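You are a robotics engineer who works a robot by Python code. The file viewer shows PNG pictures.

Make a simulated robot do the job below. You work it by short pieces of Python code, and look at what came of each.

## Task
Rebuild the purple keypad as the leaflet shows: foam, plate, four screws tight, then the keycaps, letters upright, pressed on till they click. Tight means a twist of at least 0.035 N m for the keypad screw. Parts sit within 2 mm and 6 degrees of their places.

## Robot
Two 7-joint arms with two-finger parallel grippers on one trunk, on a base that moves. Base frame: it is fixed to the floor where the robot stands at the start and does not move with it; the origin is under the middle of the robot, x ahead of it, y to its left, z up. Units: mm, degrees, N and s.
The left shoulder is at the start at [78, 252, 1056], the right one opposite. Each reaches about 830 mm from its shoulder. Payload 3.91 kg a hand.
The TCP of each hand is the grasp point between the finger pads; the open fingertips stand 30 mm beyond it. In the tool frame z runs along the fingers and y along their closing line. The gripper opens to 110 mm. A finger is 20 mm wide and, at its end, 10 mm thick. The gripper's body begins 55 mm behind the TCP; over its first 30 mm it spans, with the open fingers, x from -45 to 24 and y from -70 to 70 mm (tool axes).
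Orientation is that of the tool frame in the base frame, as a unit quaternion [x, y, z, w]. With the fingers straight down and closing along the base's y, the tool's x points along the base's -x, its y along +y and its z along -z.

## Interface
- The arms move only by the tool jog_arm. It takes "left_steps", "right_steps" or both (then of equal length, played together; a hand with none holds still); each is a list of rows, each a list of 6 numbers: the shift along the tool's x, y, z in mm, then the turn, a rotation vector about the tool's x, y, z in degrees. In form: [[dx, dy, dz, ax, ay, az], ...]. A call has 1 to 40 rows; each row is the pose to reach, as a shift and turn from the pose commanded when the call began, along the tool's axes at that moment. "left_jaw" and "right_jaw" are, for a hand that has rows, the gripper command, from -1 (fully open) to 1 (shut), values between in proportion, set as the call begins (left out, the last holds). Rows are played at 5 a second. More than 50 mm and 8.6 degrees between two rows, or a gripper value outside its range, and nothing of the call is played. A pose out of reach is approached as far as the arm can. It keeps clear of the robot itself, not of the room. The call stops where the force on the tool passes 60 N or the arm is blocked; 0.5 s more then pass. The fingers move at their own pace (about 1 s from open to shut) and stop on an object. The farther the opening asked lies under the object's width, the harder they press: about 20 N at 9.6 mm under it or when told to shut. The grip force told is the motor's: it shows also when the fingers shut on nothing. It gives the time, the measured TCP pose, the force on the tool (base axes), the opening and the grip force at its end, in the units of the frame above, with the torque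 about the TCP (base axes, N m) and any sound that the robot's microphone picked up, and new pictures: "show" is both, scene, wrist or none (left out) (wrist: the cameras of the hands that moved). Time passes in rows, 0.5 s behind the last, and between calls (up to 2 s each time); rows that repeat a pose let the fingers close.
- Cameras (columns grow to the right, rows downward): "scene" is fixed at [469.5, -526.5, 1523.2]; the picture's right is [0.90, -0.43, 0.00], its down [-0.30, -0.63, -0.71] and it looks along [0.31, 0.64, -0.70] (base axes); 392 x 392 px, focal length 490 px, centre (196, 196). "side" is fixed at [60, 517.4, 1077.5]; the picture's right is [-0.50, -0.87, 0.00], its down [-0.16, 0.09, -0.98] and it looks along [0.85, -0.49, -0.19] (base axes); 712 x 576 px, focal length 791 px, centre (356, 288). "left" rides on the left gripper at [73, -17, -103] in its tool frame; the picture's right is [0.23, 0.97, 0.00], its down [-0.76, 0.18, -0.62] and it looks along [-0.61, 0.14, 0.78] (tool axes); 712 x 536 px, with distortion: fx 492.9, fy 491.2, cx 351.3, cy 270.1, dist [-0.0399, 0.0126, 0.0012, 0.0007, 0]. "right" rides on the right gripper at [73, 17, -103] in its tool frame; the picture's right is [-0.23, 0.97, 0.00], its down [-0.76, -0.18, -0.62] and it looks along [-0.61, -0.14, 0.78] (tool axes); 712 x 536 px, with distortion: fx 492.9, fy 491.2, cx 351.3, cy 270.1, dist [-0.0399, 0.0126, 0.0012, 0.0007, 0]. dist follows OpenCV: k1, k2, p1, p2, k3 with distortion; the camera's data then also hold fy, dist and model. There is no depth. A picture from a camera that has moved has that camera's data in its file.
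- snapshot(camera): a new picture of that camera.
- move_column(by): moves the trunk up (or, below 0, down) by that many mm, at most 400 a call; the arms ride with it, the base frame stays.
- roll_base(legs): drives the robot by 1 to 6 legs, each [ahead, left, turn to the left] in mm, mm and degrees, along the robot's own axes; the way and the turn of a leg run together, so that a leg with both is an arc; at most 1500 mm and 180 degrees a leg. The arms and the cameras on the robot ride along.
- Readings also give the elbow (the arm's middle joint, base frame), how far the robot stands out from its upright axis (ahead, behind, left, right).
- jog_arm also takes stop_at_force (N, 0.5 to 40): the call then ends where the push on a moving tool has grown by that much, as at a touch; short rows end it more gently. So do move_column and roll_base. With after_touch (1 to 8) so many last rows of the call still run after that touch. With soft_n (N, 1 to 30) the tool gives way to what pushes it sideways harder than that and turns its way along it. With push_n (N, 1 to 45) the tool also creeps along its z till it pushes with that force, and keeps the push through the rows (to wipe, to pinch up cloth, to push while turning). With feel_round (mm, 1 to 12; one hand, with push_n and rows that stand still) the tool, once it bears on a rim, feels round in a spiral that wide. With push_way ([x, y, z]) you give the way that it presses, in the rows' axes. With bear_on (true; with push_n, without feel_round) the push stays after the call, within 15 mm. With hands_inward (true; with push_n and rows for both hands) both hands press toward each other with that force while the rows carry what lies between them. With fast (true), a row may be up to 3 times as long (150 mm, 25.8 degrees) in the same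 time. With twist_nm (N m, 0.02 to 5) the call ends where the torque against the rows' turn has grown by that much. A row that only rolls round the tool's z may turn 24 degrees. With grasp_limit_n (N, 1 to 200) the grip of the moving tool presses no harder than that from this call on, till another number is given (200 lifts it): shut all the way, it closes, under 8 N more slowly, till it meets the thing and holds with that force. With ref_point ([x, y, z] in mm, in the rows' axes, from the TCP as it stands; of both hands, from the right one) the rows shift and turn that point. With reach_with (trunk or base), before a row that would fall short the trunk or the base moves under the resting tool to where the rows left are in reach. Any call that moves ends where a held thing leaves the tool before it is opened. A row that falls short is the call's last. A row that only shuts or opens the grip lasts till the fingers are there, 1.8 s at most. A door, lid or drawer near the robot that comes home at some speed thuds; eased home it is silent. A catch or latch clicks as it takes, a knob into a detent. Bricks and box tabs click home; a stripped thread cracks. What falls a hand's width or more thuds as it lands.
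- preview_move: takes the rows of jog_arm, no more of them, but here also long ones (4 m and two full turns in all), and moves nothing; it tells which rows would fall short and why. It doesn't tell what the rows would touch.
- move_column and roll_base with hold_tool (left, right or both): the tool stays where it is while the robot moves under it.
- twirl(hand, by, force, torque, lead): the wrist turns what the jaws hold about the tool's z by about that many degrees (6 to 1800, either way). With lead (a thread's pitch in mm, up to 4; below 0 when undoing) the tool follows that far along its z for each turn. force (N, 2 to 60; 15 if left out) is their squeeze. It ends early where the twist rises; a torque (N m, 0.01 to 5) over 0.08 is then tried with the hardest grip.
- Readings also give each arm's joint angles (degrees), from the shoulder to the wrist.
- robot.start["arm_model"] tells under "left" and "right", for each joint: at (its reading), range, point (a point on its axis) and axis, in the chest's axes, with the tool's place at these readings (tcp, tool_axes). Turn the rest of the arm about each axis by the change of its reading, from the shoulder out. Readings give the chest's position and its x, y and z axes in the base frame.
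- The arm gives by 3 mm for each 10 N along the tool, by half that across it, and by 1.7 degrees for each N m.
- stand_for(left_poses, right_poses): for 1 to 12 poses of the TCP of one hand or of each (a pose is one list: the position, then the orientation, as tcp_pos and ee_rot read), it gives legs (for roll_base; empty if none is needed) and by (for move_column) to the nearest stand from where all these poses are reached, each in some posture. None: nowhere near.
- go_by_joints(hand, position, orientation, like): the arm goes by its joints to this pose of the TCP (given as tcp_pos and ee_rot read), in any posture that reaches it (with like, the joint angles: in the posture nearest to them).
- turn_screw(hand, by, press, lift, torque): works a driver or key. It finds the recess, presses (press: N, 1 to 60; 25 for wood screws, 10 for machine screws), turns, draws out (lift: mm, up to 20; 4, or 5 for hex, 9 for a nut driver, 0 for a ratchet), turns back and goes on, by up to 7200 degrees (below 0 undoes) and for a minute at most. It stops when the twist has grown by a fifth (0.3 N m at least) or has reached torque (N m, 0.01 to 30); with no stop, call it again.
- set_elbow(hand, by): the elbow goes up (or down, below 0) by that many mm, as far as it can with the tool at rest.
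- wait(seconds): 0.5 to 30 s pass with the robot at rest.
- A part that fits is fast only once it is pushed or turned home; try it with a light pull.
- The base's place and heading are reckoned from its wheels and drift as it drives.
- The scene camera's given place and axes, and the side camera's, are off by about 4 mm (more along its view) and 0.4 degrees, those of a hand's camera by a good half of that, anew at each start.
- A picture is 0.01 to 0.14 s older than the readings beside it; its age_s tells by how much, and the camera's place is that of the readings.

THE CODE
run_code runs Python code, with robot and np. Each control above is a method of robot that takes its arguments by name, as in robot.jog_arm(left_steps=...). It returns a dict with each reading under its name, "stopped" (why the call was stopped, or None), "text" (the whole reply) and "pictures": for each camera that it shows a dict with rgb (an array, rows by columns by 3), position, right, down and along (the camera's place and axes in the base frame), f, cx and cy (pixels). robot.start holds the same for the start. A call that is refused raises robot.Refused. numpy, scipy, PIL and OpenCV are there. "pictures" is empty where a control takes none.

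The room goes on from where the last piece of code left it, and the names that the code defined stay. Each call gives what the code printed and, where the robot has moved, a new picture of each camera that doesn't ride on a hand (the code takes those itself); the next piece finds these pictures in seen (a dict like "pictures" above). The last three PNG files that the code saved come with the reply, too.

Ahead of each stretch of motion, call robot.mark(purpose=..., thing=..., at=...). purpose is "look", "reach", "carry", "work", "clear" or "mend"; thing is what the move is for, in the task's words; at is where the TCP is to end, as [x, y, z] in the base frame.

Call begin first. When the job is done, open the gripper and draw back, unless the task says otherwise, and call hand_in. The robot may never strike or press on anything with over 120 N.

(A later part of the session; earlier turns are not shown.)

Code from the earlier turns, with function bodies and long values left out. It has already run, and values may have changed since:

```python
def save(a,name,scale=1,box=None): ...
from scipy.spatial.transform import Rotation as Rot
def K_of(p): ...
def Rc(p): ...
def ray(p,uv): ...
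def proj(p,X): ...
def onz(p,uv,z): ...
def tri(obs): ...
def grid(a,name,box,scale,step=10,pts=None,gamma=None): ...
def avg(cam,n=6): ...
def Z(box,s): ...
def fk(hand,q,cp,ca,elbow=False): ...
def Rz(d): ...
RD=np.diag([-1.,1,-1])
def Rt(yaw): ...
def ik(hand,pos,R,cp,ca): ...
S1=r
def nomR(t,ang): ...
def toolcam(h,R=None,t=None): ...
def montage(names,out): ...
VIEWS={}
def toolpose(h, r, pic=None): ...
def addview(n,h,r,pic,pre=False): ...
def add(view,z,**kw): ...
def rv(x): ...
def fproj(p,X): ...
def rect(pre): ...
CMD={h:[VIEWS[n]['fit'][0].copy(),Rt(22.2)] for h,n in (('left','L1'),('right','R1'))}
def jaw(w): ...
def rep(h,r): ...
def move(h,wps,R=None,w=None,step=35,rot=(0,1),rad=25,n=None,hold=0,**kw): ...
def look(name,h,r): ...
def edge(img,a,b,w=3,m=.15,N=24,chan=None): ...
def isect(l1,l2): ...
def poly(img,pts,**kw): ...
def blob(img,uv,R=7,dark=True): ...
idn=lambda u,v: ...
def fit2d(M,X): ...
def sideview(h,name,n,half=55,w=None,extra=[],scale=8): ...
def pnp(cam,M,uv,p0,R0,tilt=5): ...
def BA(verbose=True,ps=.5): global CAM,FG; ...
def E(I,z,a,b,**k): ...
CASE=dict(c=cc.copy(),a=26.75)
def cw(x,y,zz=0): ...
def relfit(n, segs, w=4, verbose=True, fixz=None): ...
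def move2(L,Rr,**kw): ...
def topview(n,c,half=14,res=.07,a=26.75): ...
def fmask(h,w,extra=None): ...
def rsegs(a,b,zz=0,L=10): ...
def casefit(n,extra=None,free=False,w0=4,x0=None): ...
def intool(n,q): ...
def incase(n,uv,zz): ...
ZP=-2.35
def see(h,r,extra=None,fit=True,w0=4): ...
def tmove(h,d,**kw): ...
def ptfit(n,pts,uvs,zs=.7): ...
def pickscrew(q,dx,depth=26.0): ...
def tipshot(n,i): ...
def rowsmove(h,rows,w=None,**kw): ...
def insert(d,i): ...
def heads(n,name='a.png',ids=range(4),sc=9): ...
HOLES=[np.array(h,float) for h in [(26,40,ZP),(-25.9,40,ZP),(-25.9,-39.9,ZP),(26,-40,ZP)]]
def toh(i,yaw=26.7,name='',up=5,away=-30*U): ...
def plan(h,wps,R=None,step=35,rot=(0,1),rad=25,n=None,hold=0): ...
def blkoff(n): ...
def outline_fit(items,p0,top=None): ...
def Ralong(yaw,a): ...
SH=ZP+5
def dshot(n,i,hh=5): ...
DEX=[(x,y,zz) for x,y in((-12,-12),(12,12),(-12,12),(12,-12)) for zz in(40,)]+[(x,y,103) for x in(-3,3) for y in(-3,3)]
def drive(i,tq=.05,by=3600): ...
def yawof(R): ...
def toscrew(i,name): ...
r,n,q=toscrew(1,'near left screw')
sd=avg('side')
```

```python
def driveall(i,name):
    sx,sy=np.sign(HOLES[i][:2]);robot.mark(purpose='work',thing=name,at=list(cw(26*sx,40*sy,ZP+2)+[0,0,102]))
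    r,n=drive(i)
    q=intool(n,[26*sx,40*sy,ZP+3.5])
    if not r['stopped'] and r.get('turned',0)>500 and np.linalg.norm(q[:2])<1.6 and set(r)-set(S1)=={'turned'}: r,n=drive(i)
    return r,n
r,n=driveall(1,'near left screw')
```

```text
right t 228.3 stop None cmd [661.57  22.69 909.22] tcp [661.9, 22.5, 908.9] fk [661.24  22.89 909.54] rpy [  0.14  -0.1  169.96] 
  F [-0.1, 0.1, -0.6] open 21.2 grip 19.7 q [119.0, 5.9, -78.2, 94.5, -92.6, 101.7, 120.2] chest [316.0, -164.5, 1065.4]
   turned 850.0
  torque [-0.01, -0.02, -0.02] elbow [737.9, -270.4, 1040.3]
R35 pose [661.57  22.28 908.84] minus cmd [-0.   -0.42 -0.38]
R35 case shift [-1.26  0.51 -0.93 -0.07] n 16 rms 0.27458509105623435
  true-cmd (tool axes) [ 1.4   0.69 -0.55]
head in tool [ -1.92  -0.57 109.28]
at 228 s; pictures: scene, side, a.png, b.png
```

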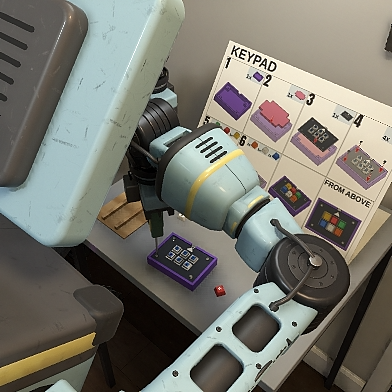

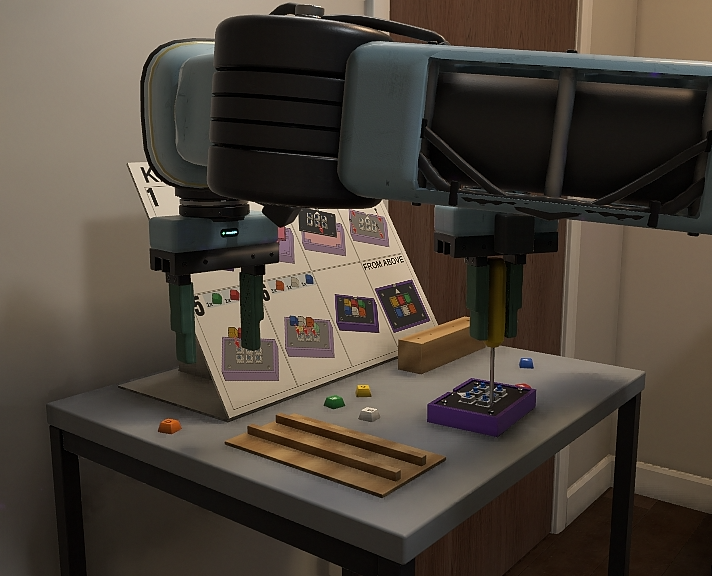

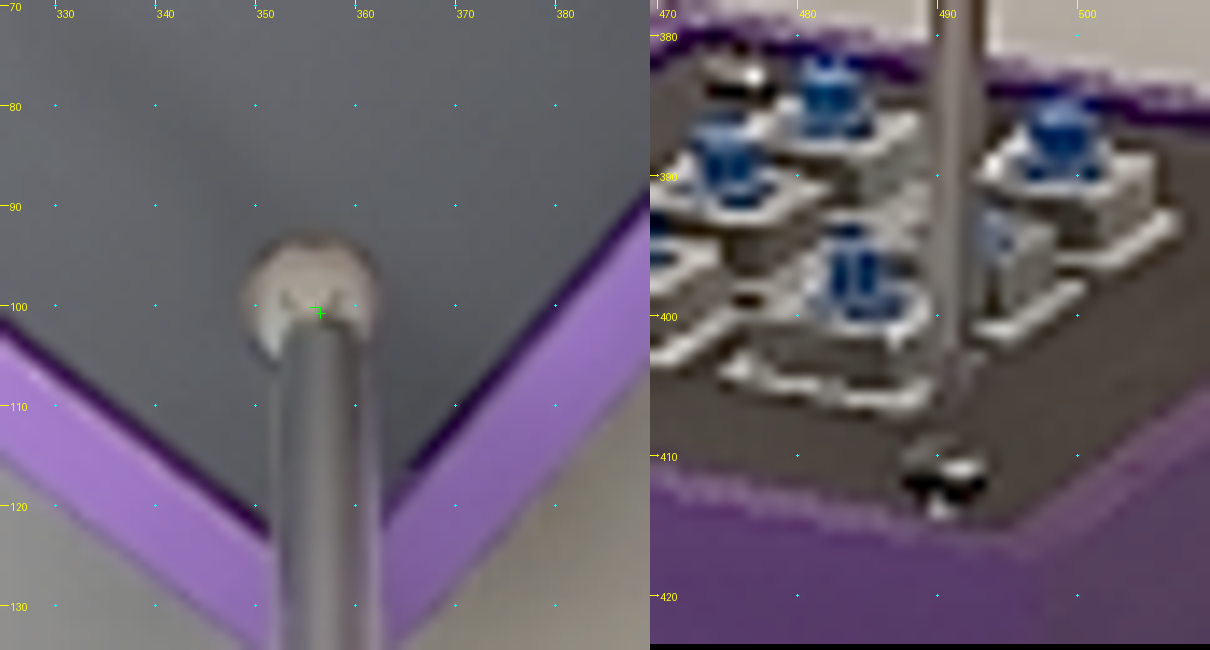

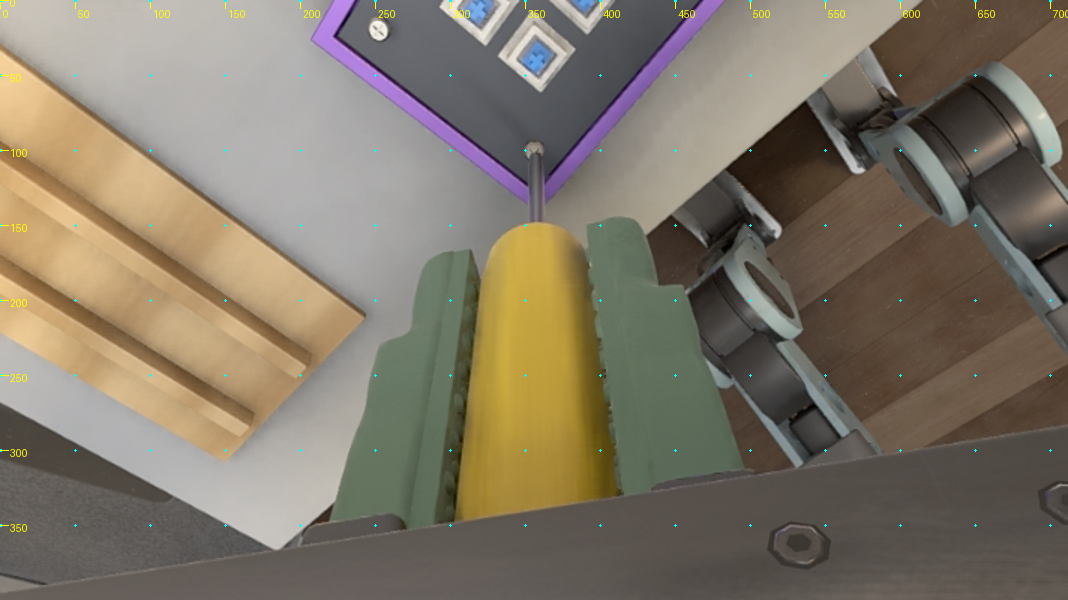

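```python
r,n=drive(1)
```

```text
right t 262.7 stop the twist has grown cmd [660.34  22.71 903.18] tcp [660.7, 23.3, 903.6] fk [659.98  22.12 902.75] rpy [   0.26    0.09 -107.48] 
  F [-0.5, 0.3, 1.0] open 21.2 grip 20.5 q [119.6, 6.2, -80.1, 95.1, -92.5, 99.8, 38.1] chest [315.8, -165.5, 1065.4]
   turned 646.0
  torque [0.01, 0.01, -0.01] elbow [741.5, -273.9, 1039.4]
R36 pose [659.94  22.9  903.09] minus cmd [-0.4   0.2  -0.09]
R36 case shift [ 0.54 -1.27 -7.21  0.1 ] n 30 rms 0.5170453255306497
  true-cmd (tool axes) [ 1.13 -1.31 -7.13]
head in tool [ -1.44   0.54 109.81]
at 263 s; pictures: scene, side, a.png, b.png
```

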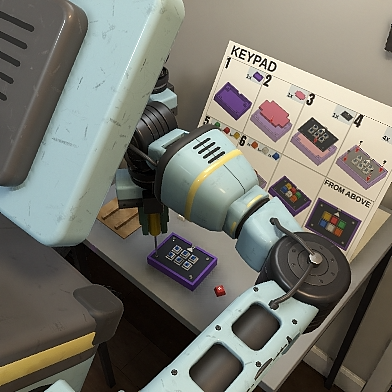

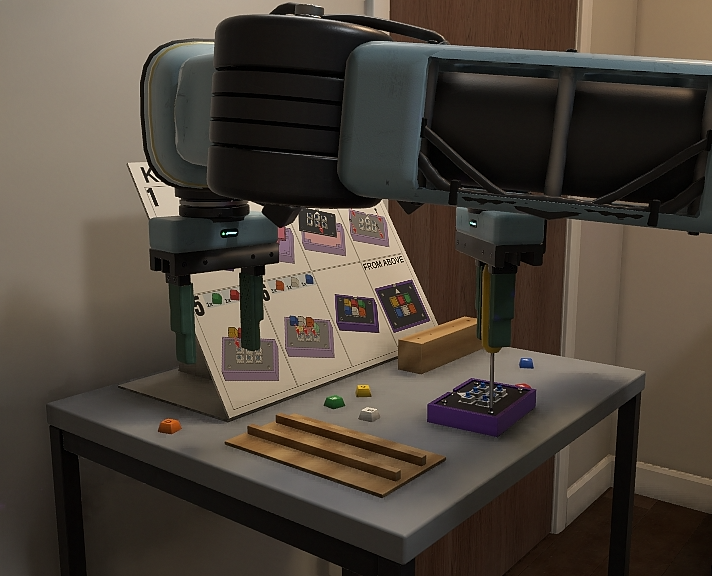

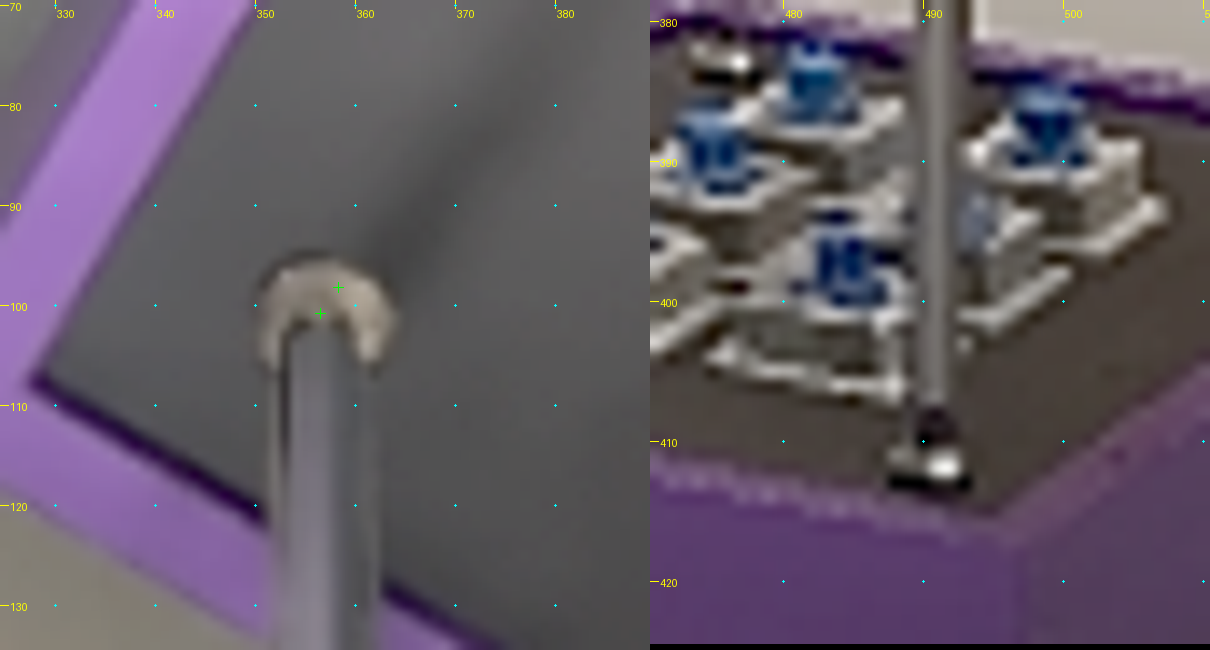

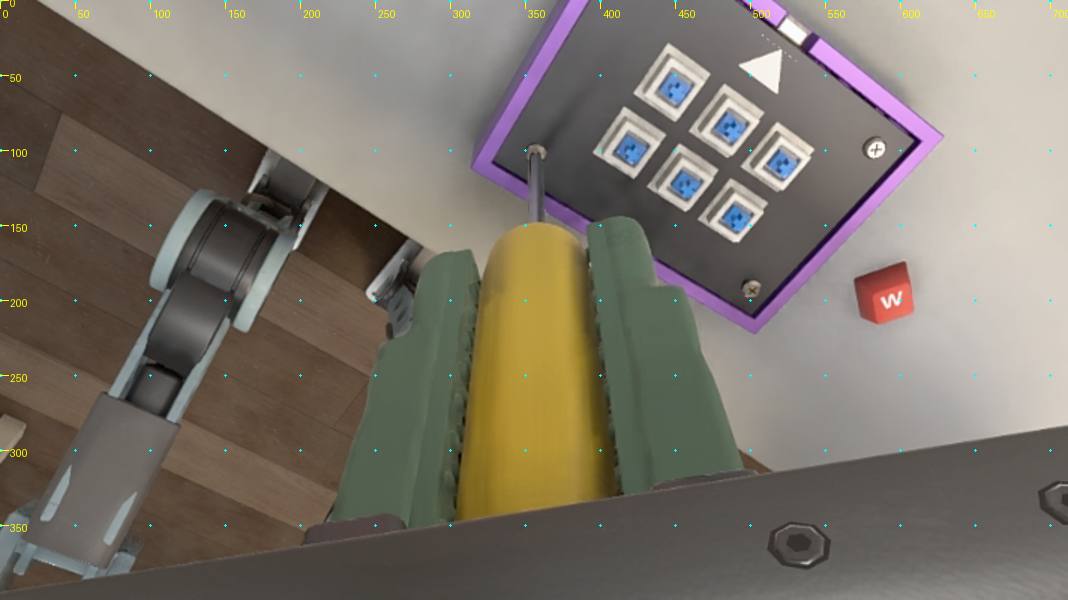

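```python
CASE['c'][:2]-=.6*np.array([.54,-1.27]);CASE['a']=28.1
casefit(n,DEX,w0=2.5);print(CASE)
def drive(i,tq=.05,by=3600):
    r=robot.turn_screw(hand='right',by=by,press=10,lift=4,torque=tq)
    CMD['right']=list(toolpose('right',r));rep('right',r);print('  torque',r['right_torque'],'elbow',r['right_elbow'])
    n=see('right',r,extra=DEX,w0=3);q=dshot(n,i,2.2)
    return r,n
DT=np.array([-.9,.3,103])
def toscrew(i,name):
    sx,sy=np.sign(HOLES[i][:2]);R=Rt(yawof(CMD['right'][1]));g=cw(26*sx,40*sy,SH+5)-R@DT;p=CMD['right'][0]
    robot.mark(purpose='carry',thing='screwdriver to the '+name,at=list(g))
    r=move('right',[[p[0],p[1],921],[g[0],g[1],921],g],R,step=22,rad=8,rot=(.3,.9),hold=2)
    n=see('right',r,extra=DEX,w0=3);q=dshot(n,i);return r,n,q
r,n,q=toscrew(0,'far left screw')
```

```text
R36 case shift [-0.2  -0.3   0.9   0.16] n 30 rms 0.3922146676284442
{'c': array([701.8 ,  -0.36, 800.64]), 'a': 28.1}
right t 264.1 stop None cmd [705.88  48.12 911.29] tcp [704.9, 46.6, 910.0] fk [704.61  47.7  910.45] rpy [   0.23    0.2  -107.38] 
  F [0.3, -0.1, -0.6] open 21.2 grip 20.4 q [123.5, 3.8, -83.0, 82.6, -90.4, 97.0, 28.4] chest [315.9, -164.3, 1065.3]
   left_mean force [0.23, -0.08, -0.17]
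   right_mean force [-0.03, -0.19, -0.74]
   right joints allow a turn about the tool's z of [140.0, -200.0]
R37 pose [704.63  47.24 910.14] minus cmd [-1.25 -0.88 -1.15]
R37 case shift [ 0.11 -0.02  0.05 -0.1 ] n 33 rms 0.3309095924824576
  true-cmd (tool axes) [-1.24 -1.04  1.19]
head in tool [ -0.03   0.98 106.8 ]
at 264 s; pictures: scene, side, a.png, b.png
```

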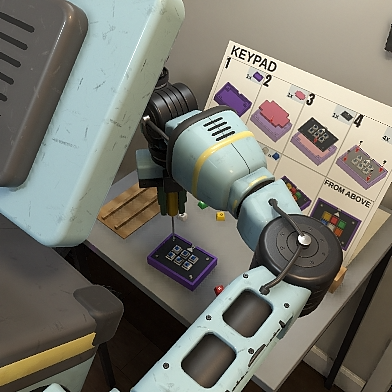

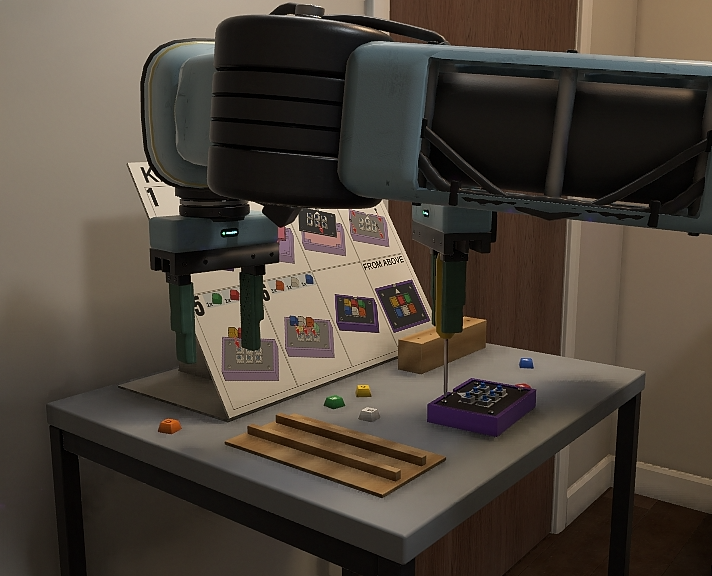

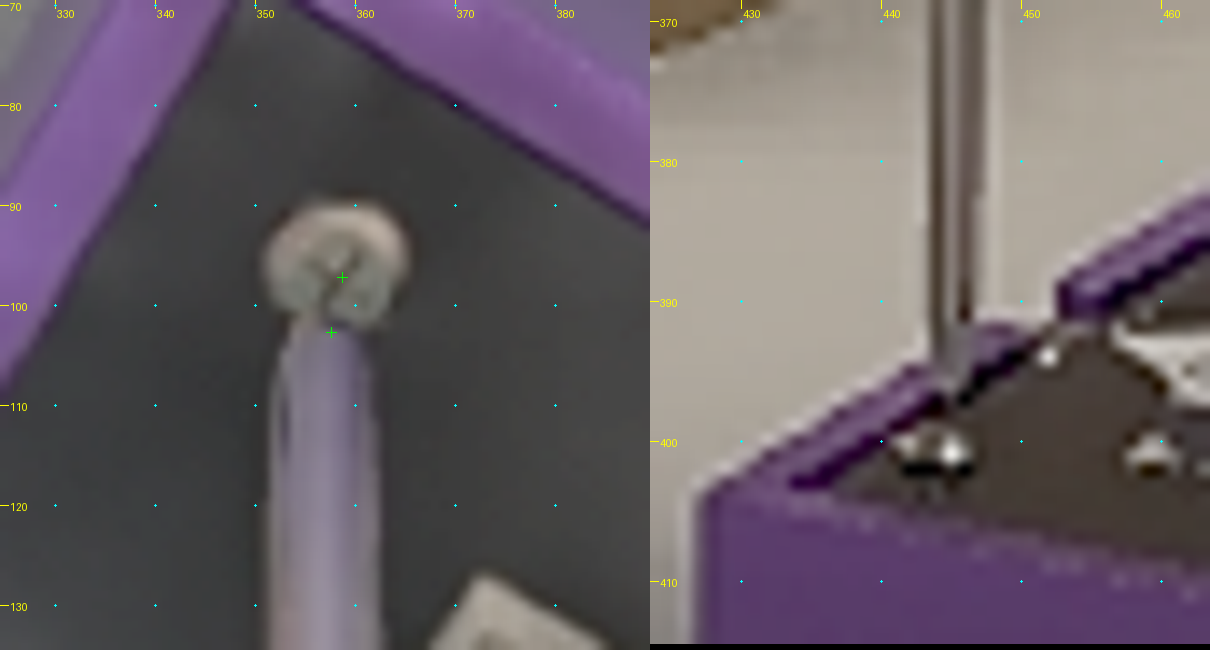

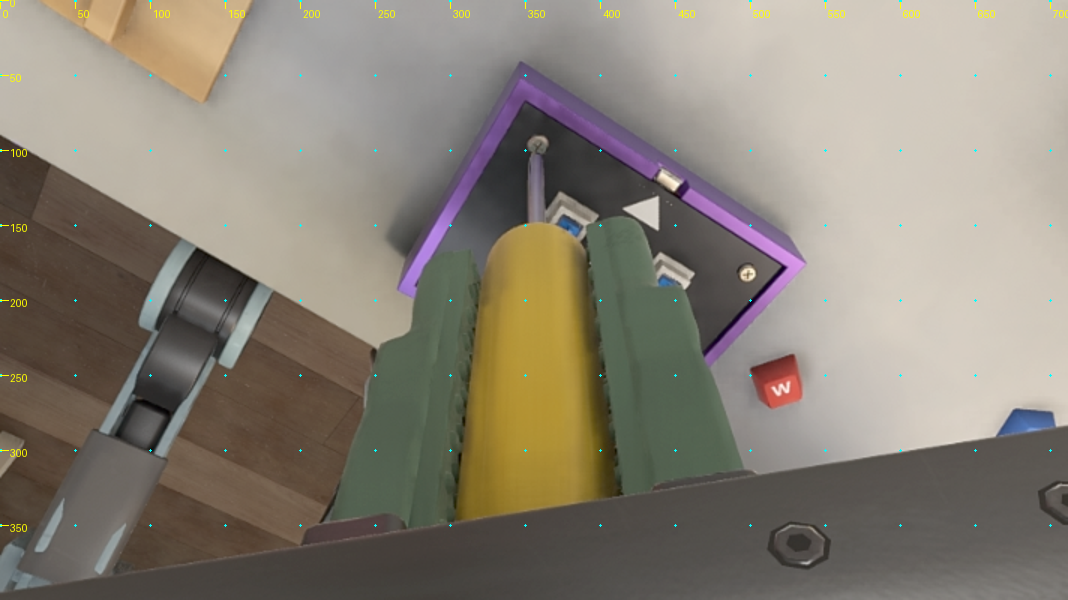

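```python
def driveall(i,name):
    sx,sy=np.sign(HOLES[i][:2]);robot.mark(purpose='work',thing=name,at=list(cw(26*sx,40*sy,ZP+2)+[0,0,102]))
    r,n=drive(i)
    q=intool(n,[26*sx,40*sy,ZP+3.5])-DT
    if not r['stopped'] and r.get('turned',0)>500 and np.linalg.norm(q[:2])<1.6 and set(r)-set(S1)=={'turned'}: r,n=drive(i)
    return r,n
r,n=driveall(0,'far left screw')
```

```text
right t 325.1 stop None cmd [706.8   46.69 909.58] tcp [707.1, 46.0, 909.6] fk [706.5   47.39 909.57] rpy [  0.02   0.25 148.92] 
  F [-0.3, -0.1, 0.2] open 21.1 grip 19.6 q [119.0, 3.0, -77.3, 82.2, -95.7, 102.0, 131.5] chest [315.9, -164.2, 1065.3]
   turned 293.0
  torque [0.01, -0.01, 0.02] elbow [731.7, -254.0, 1038.1]
R38 pose [706.17  46.86 909.31] minus cmd [-0.62  0.16 -0.27]
R38 case shift [-0.01 -0.09  0.86  0.13] n 20 rms 0.1745423901237027
  true-cmd (tool axes) [-0.67  0.1   1.13]
head in tool [ -0.93  -0.03 107.96]
at 325 s; pictures: scene, side, a.png, b.png
```

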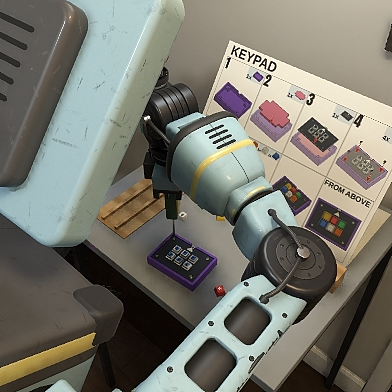

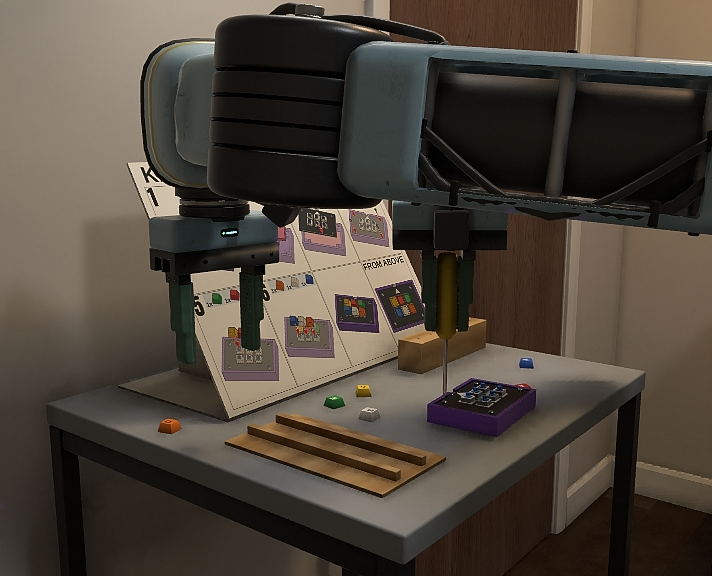

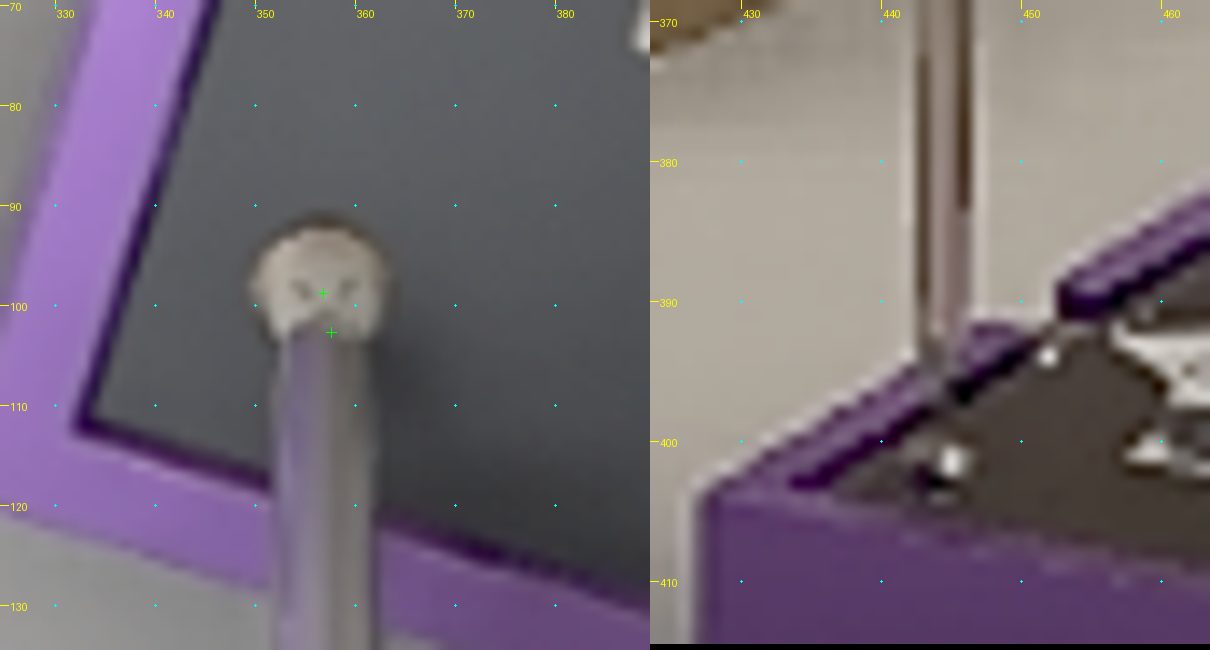

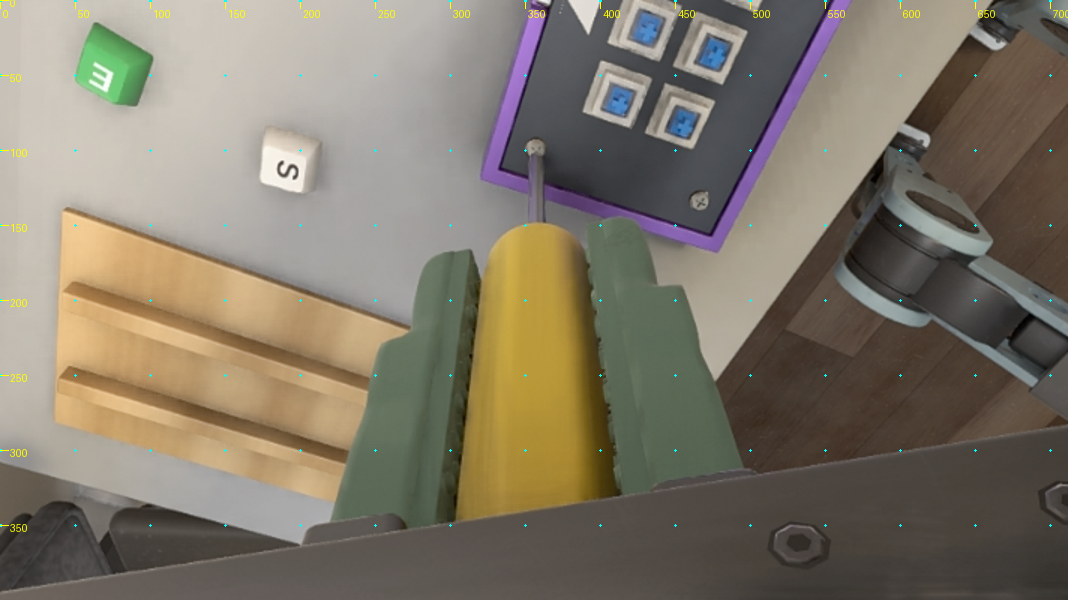

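```python
r,n=drive(0)
```

```text
right t 370.2 stop None cmd [706.14  46.47 908.63] tcp [705.6, 46.3, 908.5] fk [706.69  46.63 908.75] rpy [ -0.01   0.19 169.17] 
  F [0.1, -0.8, 0.0] open 21.0 grip 19.7 q [119.9, 3.4, -78.6, 82.4, -94.5, 100.8, 111.4] chest [315.9, -164.2, 1065.2]
   turned 913.0
  torque [0.02, 0.01, 0.04] elbow [733.4, -255.6, 1041.5]
R39 pose [706.44  46.27 908.31] minus cmd [ 0.3  -0.2  -0.32]
R39 case shift [-1.19  2.78  1.15  0.09] n 23 rms 0.2344345846251485
  true-cmd (tool axes) [2.01 2.64 1.48]
head in tool [ -2.82  -3.28 106.65]
at 370 s; pictures: scene, side, a.png, b.png
```

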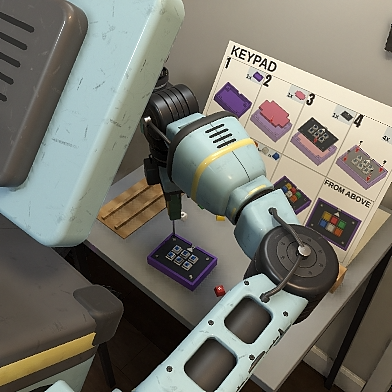

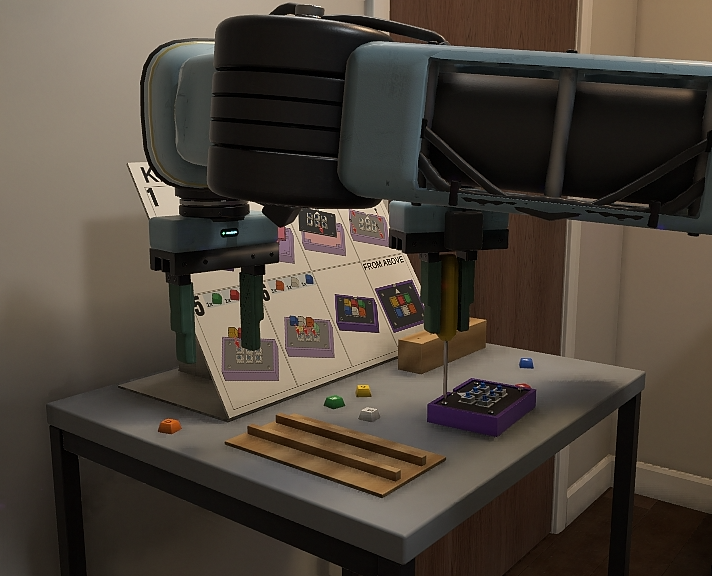

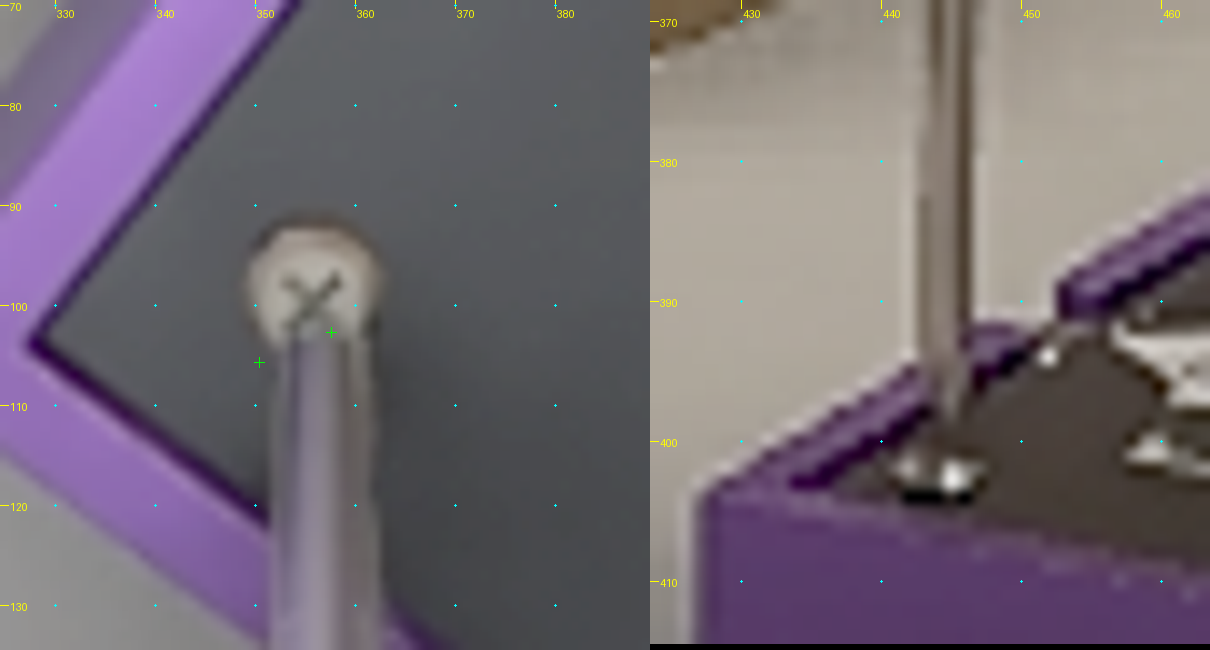

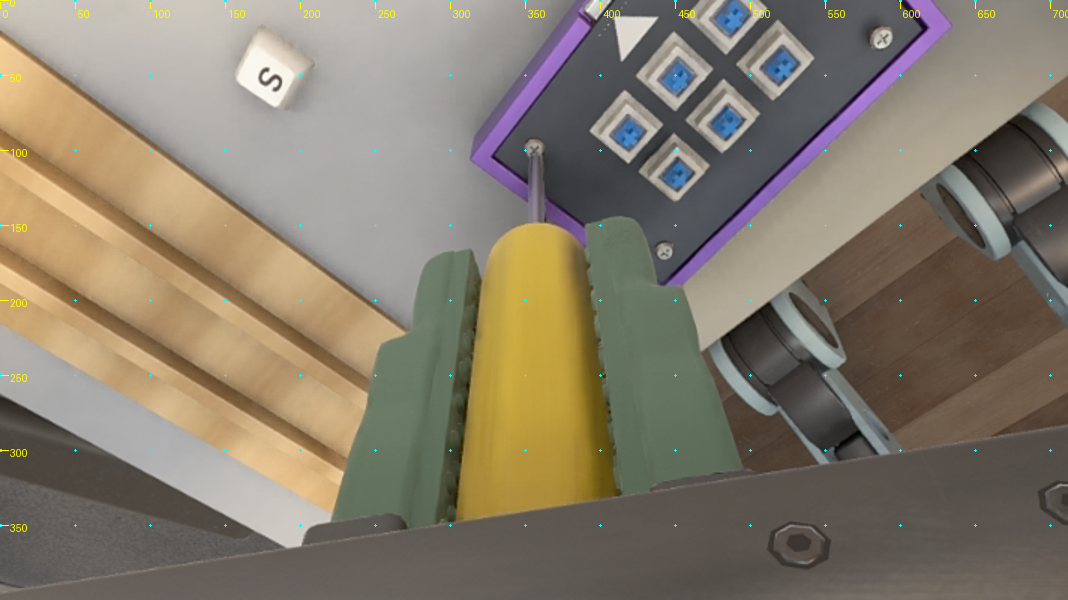

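```python
r,n=drive(0)
```

```text
right t 376.2 stop the twist has grown cmd [707.28  46.41 902.89] tcp [707.6, 45.8, 902.8] fk [706.97  47.02 902.97] rpy [ -0.08   0.51 -38.17] 
  F [-0.5, 1.4, 0.1] open 21.0 grip 19.9 q [120.9, 3.9, -80.9, 82.3, -92.6, 98.3, -41.5] chest [315.9, -164.2, 1065.2]
   turned 30.0
  torque [0.01, -0.03, 0.03] elbow [731.5, -259.8, 1047.6]
R40 pose [706.68  46.43 902.78] minus cmd [-0.6   0.02 -0.1 ]
R40 case shift [ 0.4  -1.19 -1.19 -0.24] n 42 rms 0.3934015253383549
  true-cmd (tool axes) [ 1.55  0.33 -1.07]
head in tool [ -1.06  -0.34 103.48]
at 376 s; pictures: scene, side, a.png, b.png
```

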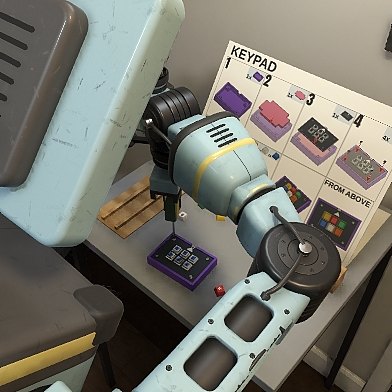

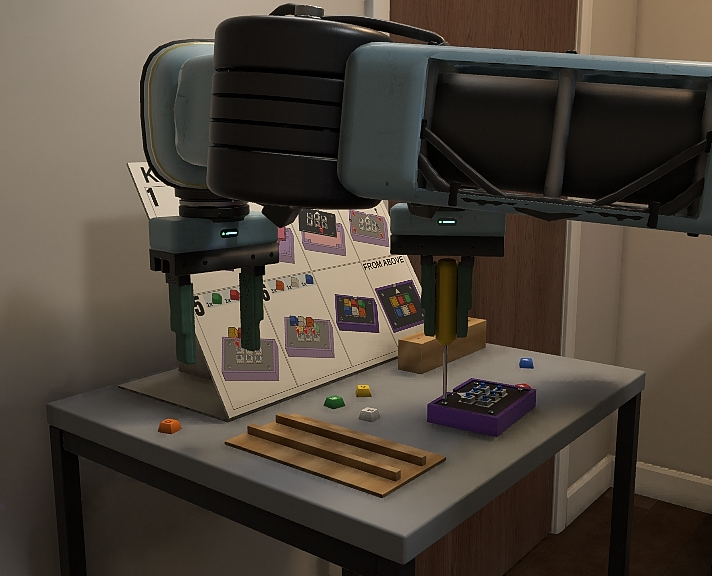

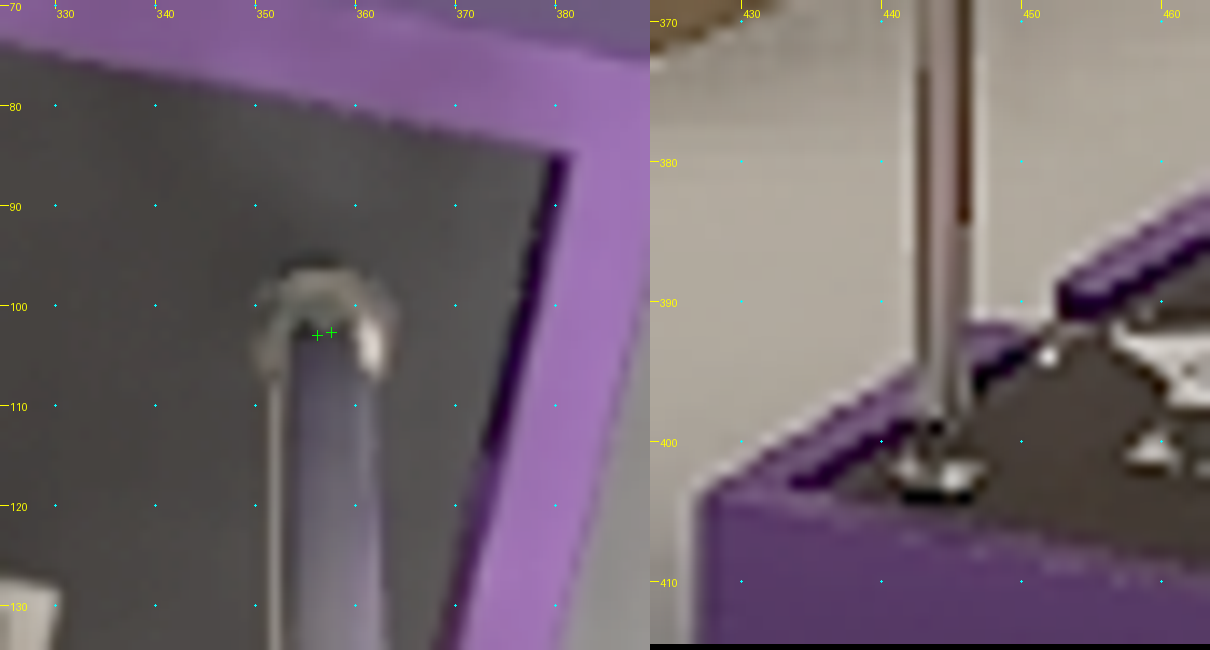

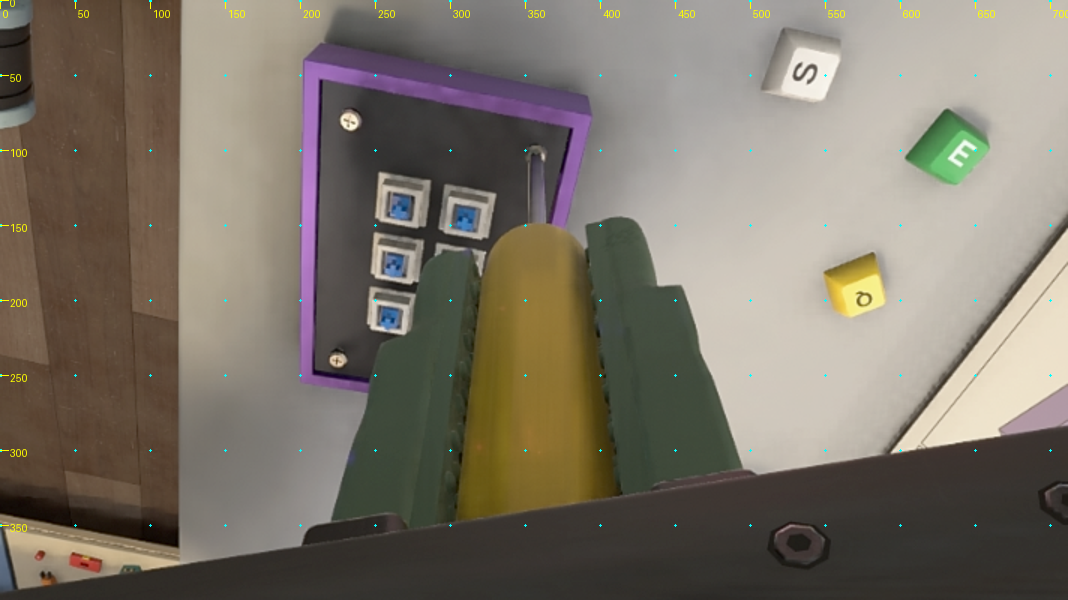

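```python
y0=yawof(CMD['right'][1])
r=robot.jog_arm(right_steps=[[0,0,0,0,0,0]]*2+[[0,0,0,0,0,float(a)] for a in np.arange(2,41,2)],push_n=10,twist_nm=0.045)
CMD['right']=list(toolpose('right',r));rep('right',r);print(r['right_torque'],'turned',y0-yawof(CMD['right'][1]))
n=see('right',r,extra=DEX,w0=3);q=dshot(n,0,2.2)
```

```text
right t 378.1 stop stopped in row 7 (right hand): the torque grew by the amount asked; the commanded pose is now the measured one cmd [707.09  46.79 902.84] tcp [707.5, 46.2, 902.7] fk [706.69  47.39 902.97] rpy [ -0.13   0.29 -44.63] 
  F [-0.2, -0.8, 1.0] open 21.0 grip 20.2 q [120.9, 3.7, -80.9, 82.2, -92.8, 98.5, -34.9] chest [315.9, -164.3, 1065.2]
   right joints allow a turn about the tool's z of [210.0, -130.0]
   stopped in row 7 (right hand) the torque grew by the amount asked; the commanded pose is now the measured one
[-0.03, -0.03, 0.06] turned 6.457219426353689
R41 pose [707.02  47.23 902.61] minus cmd [-0.08  0.44 -0.22]
R41 case shift [ 0.86 -1.41 -3.   -0.16] n 41 rms 0.3570079440043677
  true-cmd (tool axes) [ 1.98  0.65 -2.77]
head in tool [ -1.48  -0.9  105.12]
at 378 s; pictures: scene, side, a.png, b.png
```

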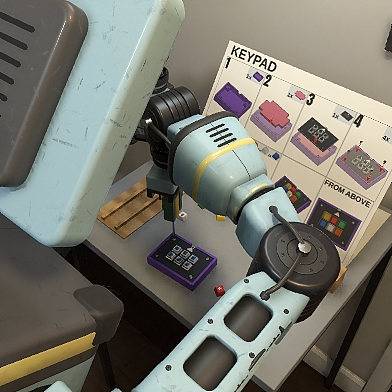

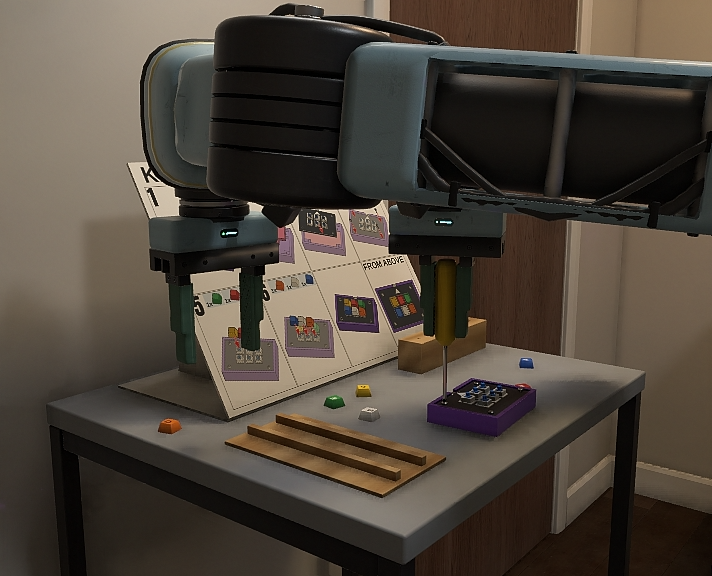

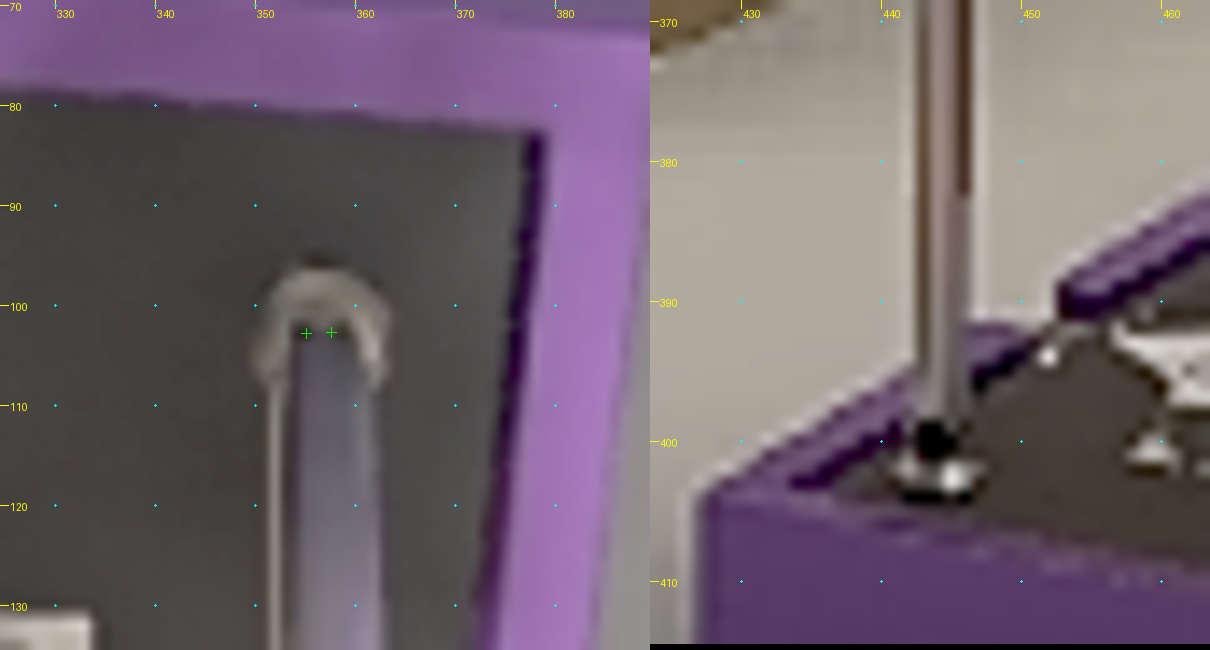

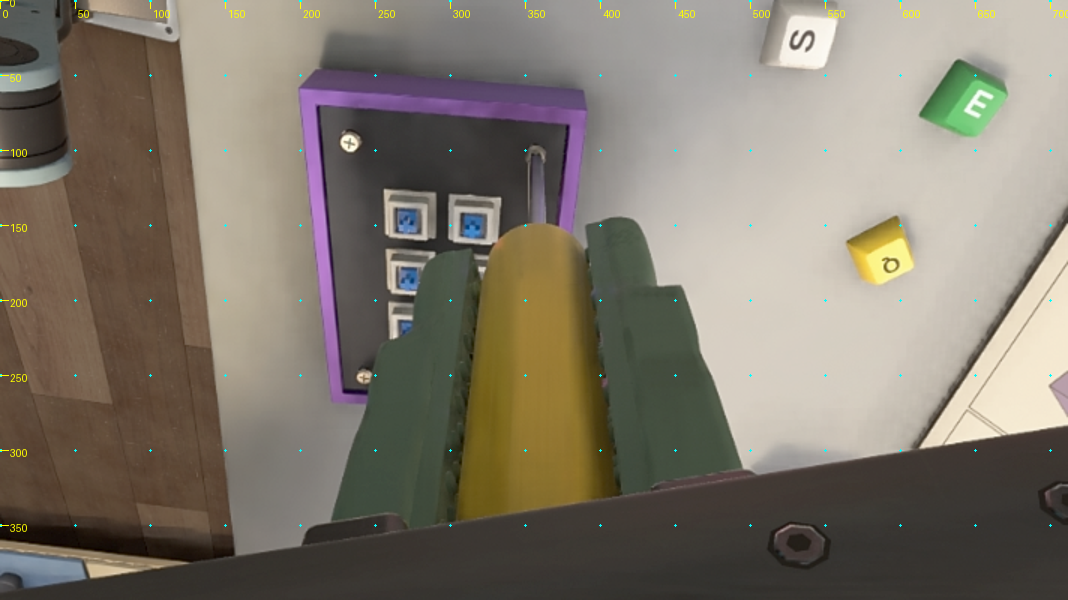

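```python
DT=np.array([-1.0,0,102.7])
r,n,q=toscrew(2,'near right screw')
```

```text
right t 380.2 stop None cmd [696.99 -47.18 910.99] tcp [697.3, -47.3, 911.1] fk [696.55 -46.21 910.85] rpy [ -0.04  -0.01 -44.37] 
  F [-0.2, -0.3, 0.2] open 21.0 grip 20.9 q [122.7, 19.5, -82.1, 104.3, -88.0, 97.7, -28.5] chest [316.0, -164.3, 1065.7]
   left_mean force [-0.05, 0.06, -0.02]
   right_mean force [0.09, -0.08, -0.32]
   right joints allow a turn about the tool's z of [200.0, -140.0]
R42 pose [696.94 -46.82 910.66] minus cmd [-0.06  0.36 -0.33]
R42 case shift [ 0.88 -1.17 -0.08  0.32] n 18 rms 0.2688281355148461
  true-cmd (tool axes) [1.74 0.44 0.26]
head in tool [ -2.93  -0.21 107.44]
at 380 s; pictures: scene, side, a.png, b.png
```

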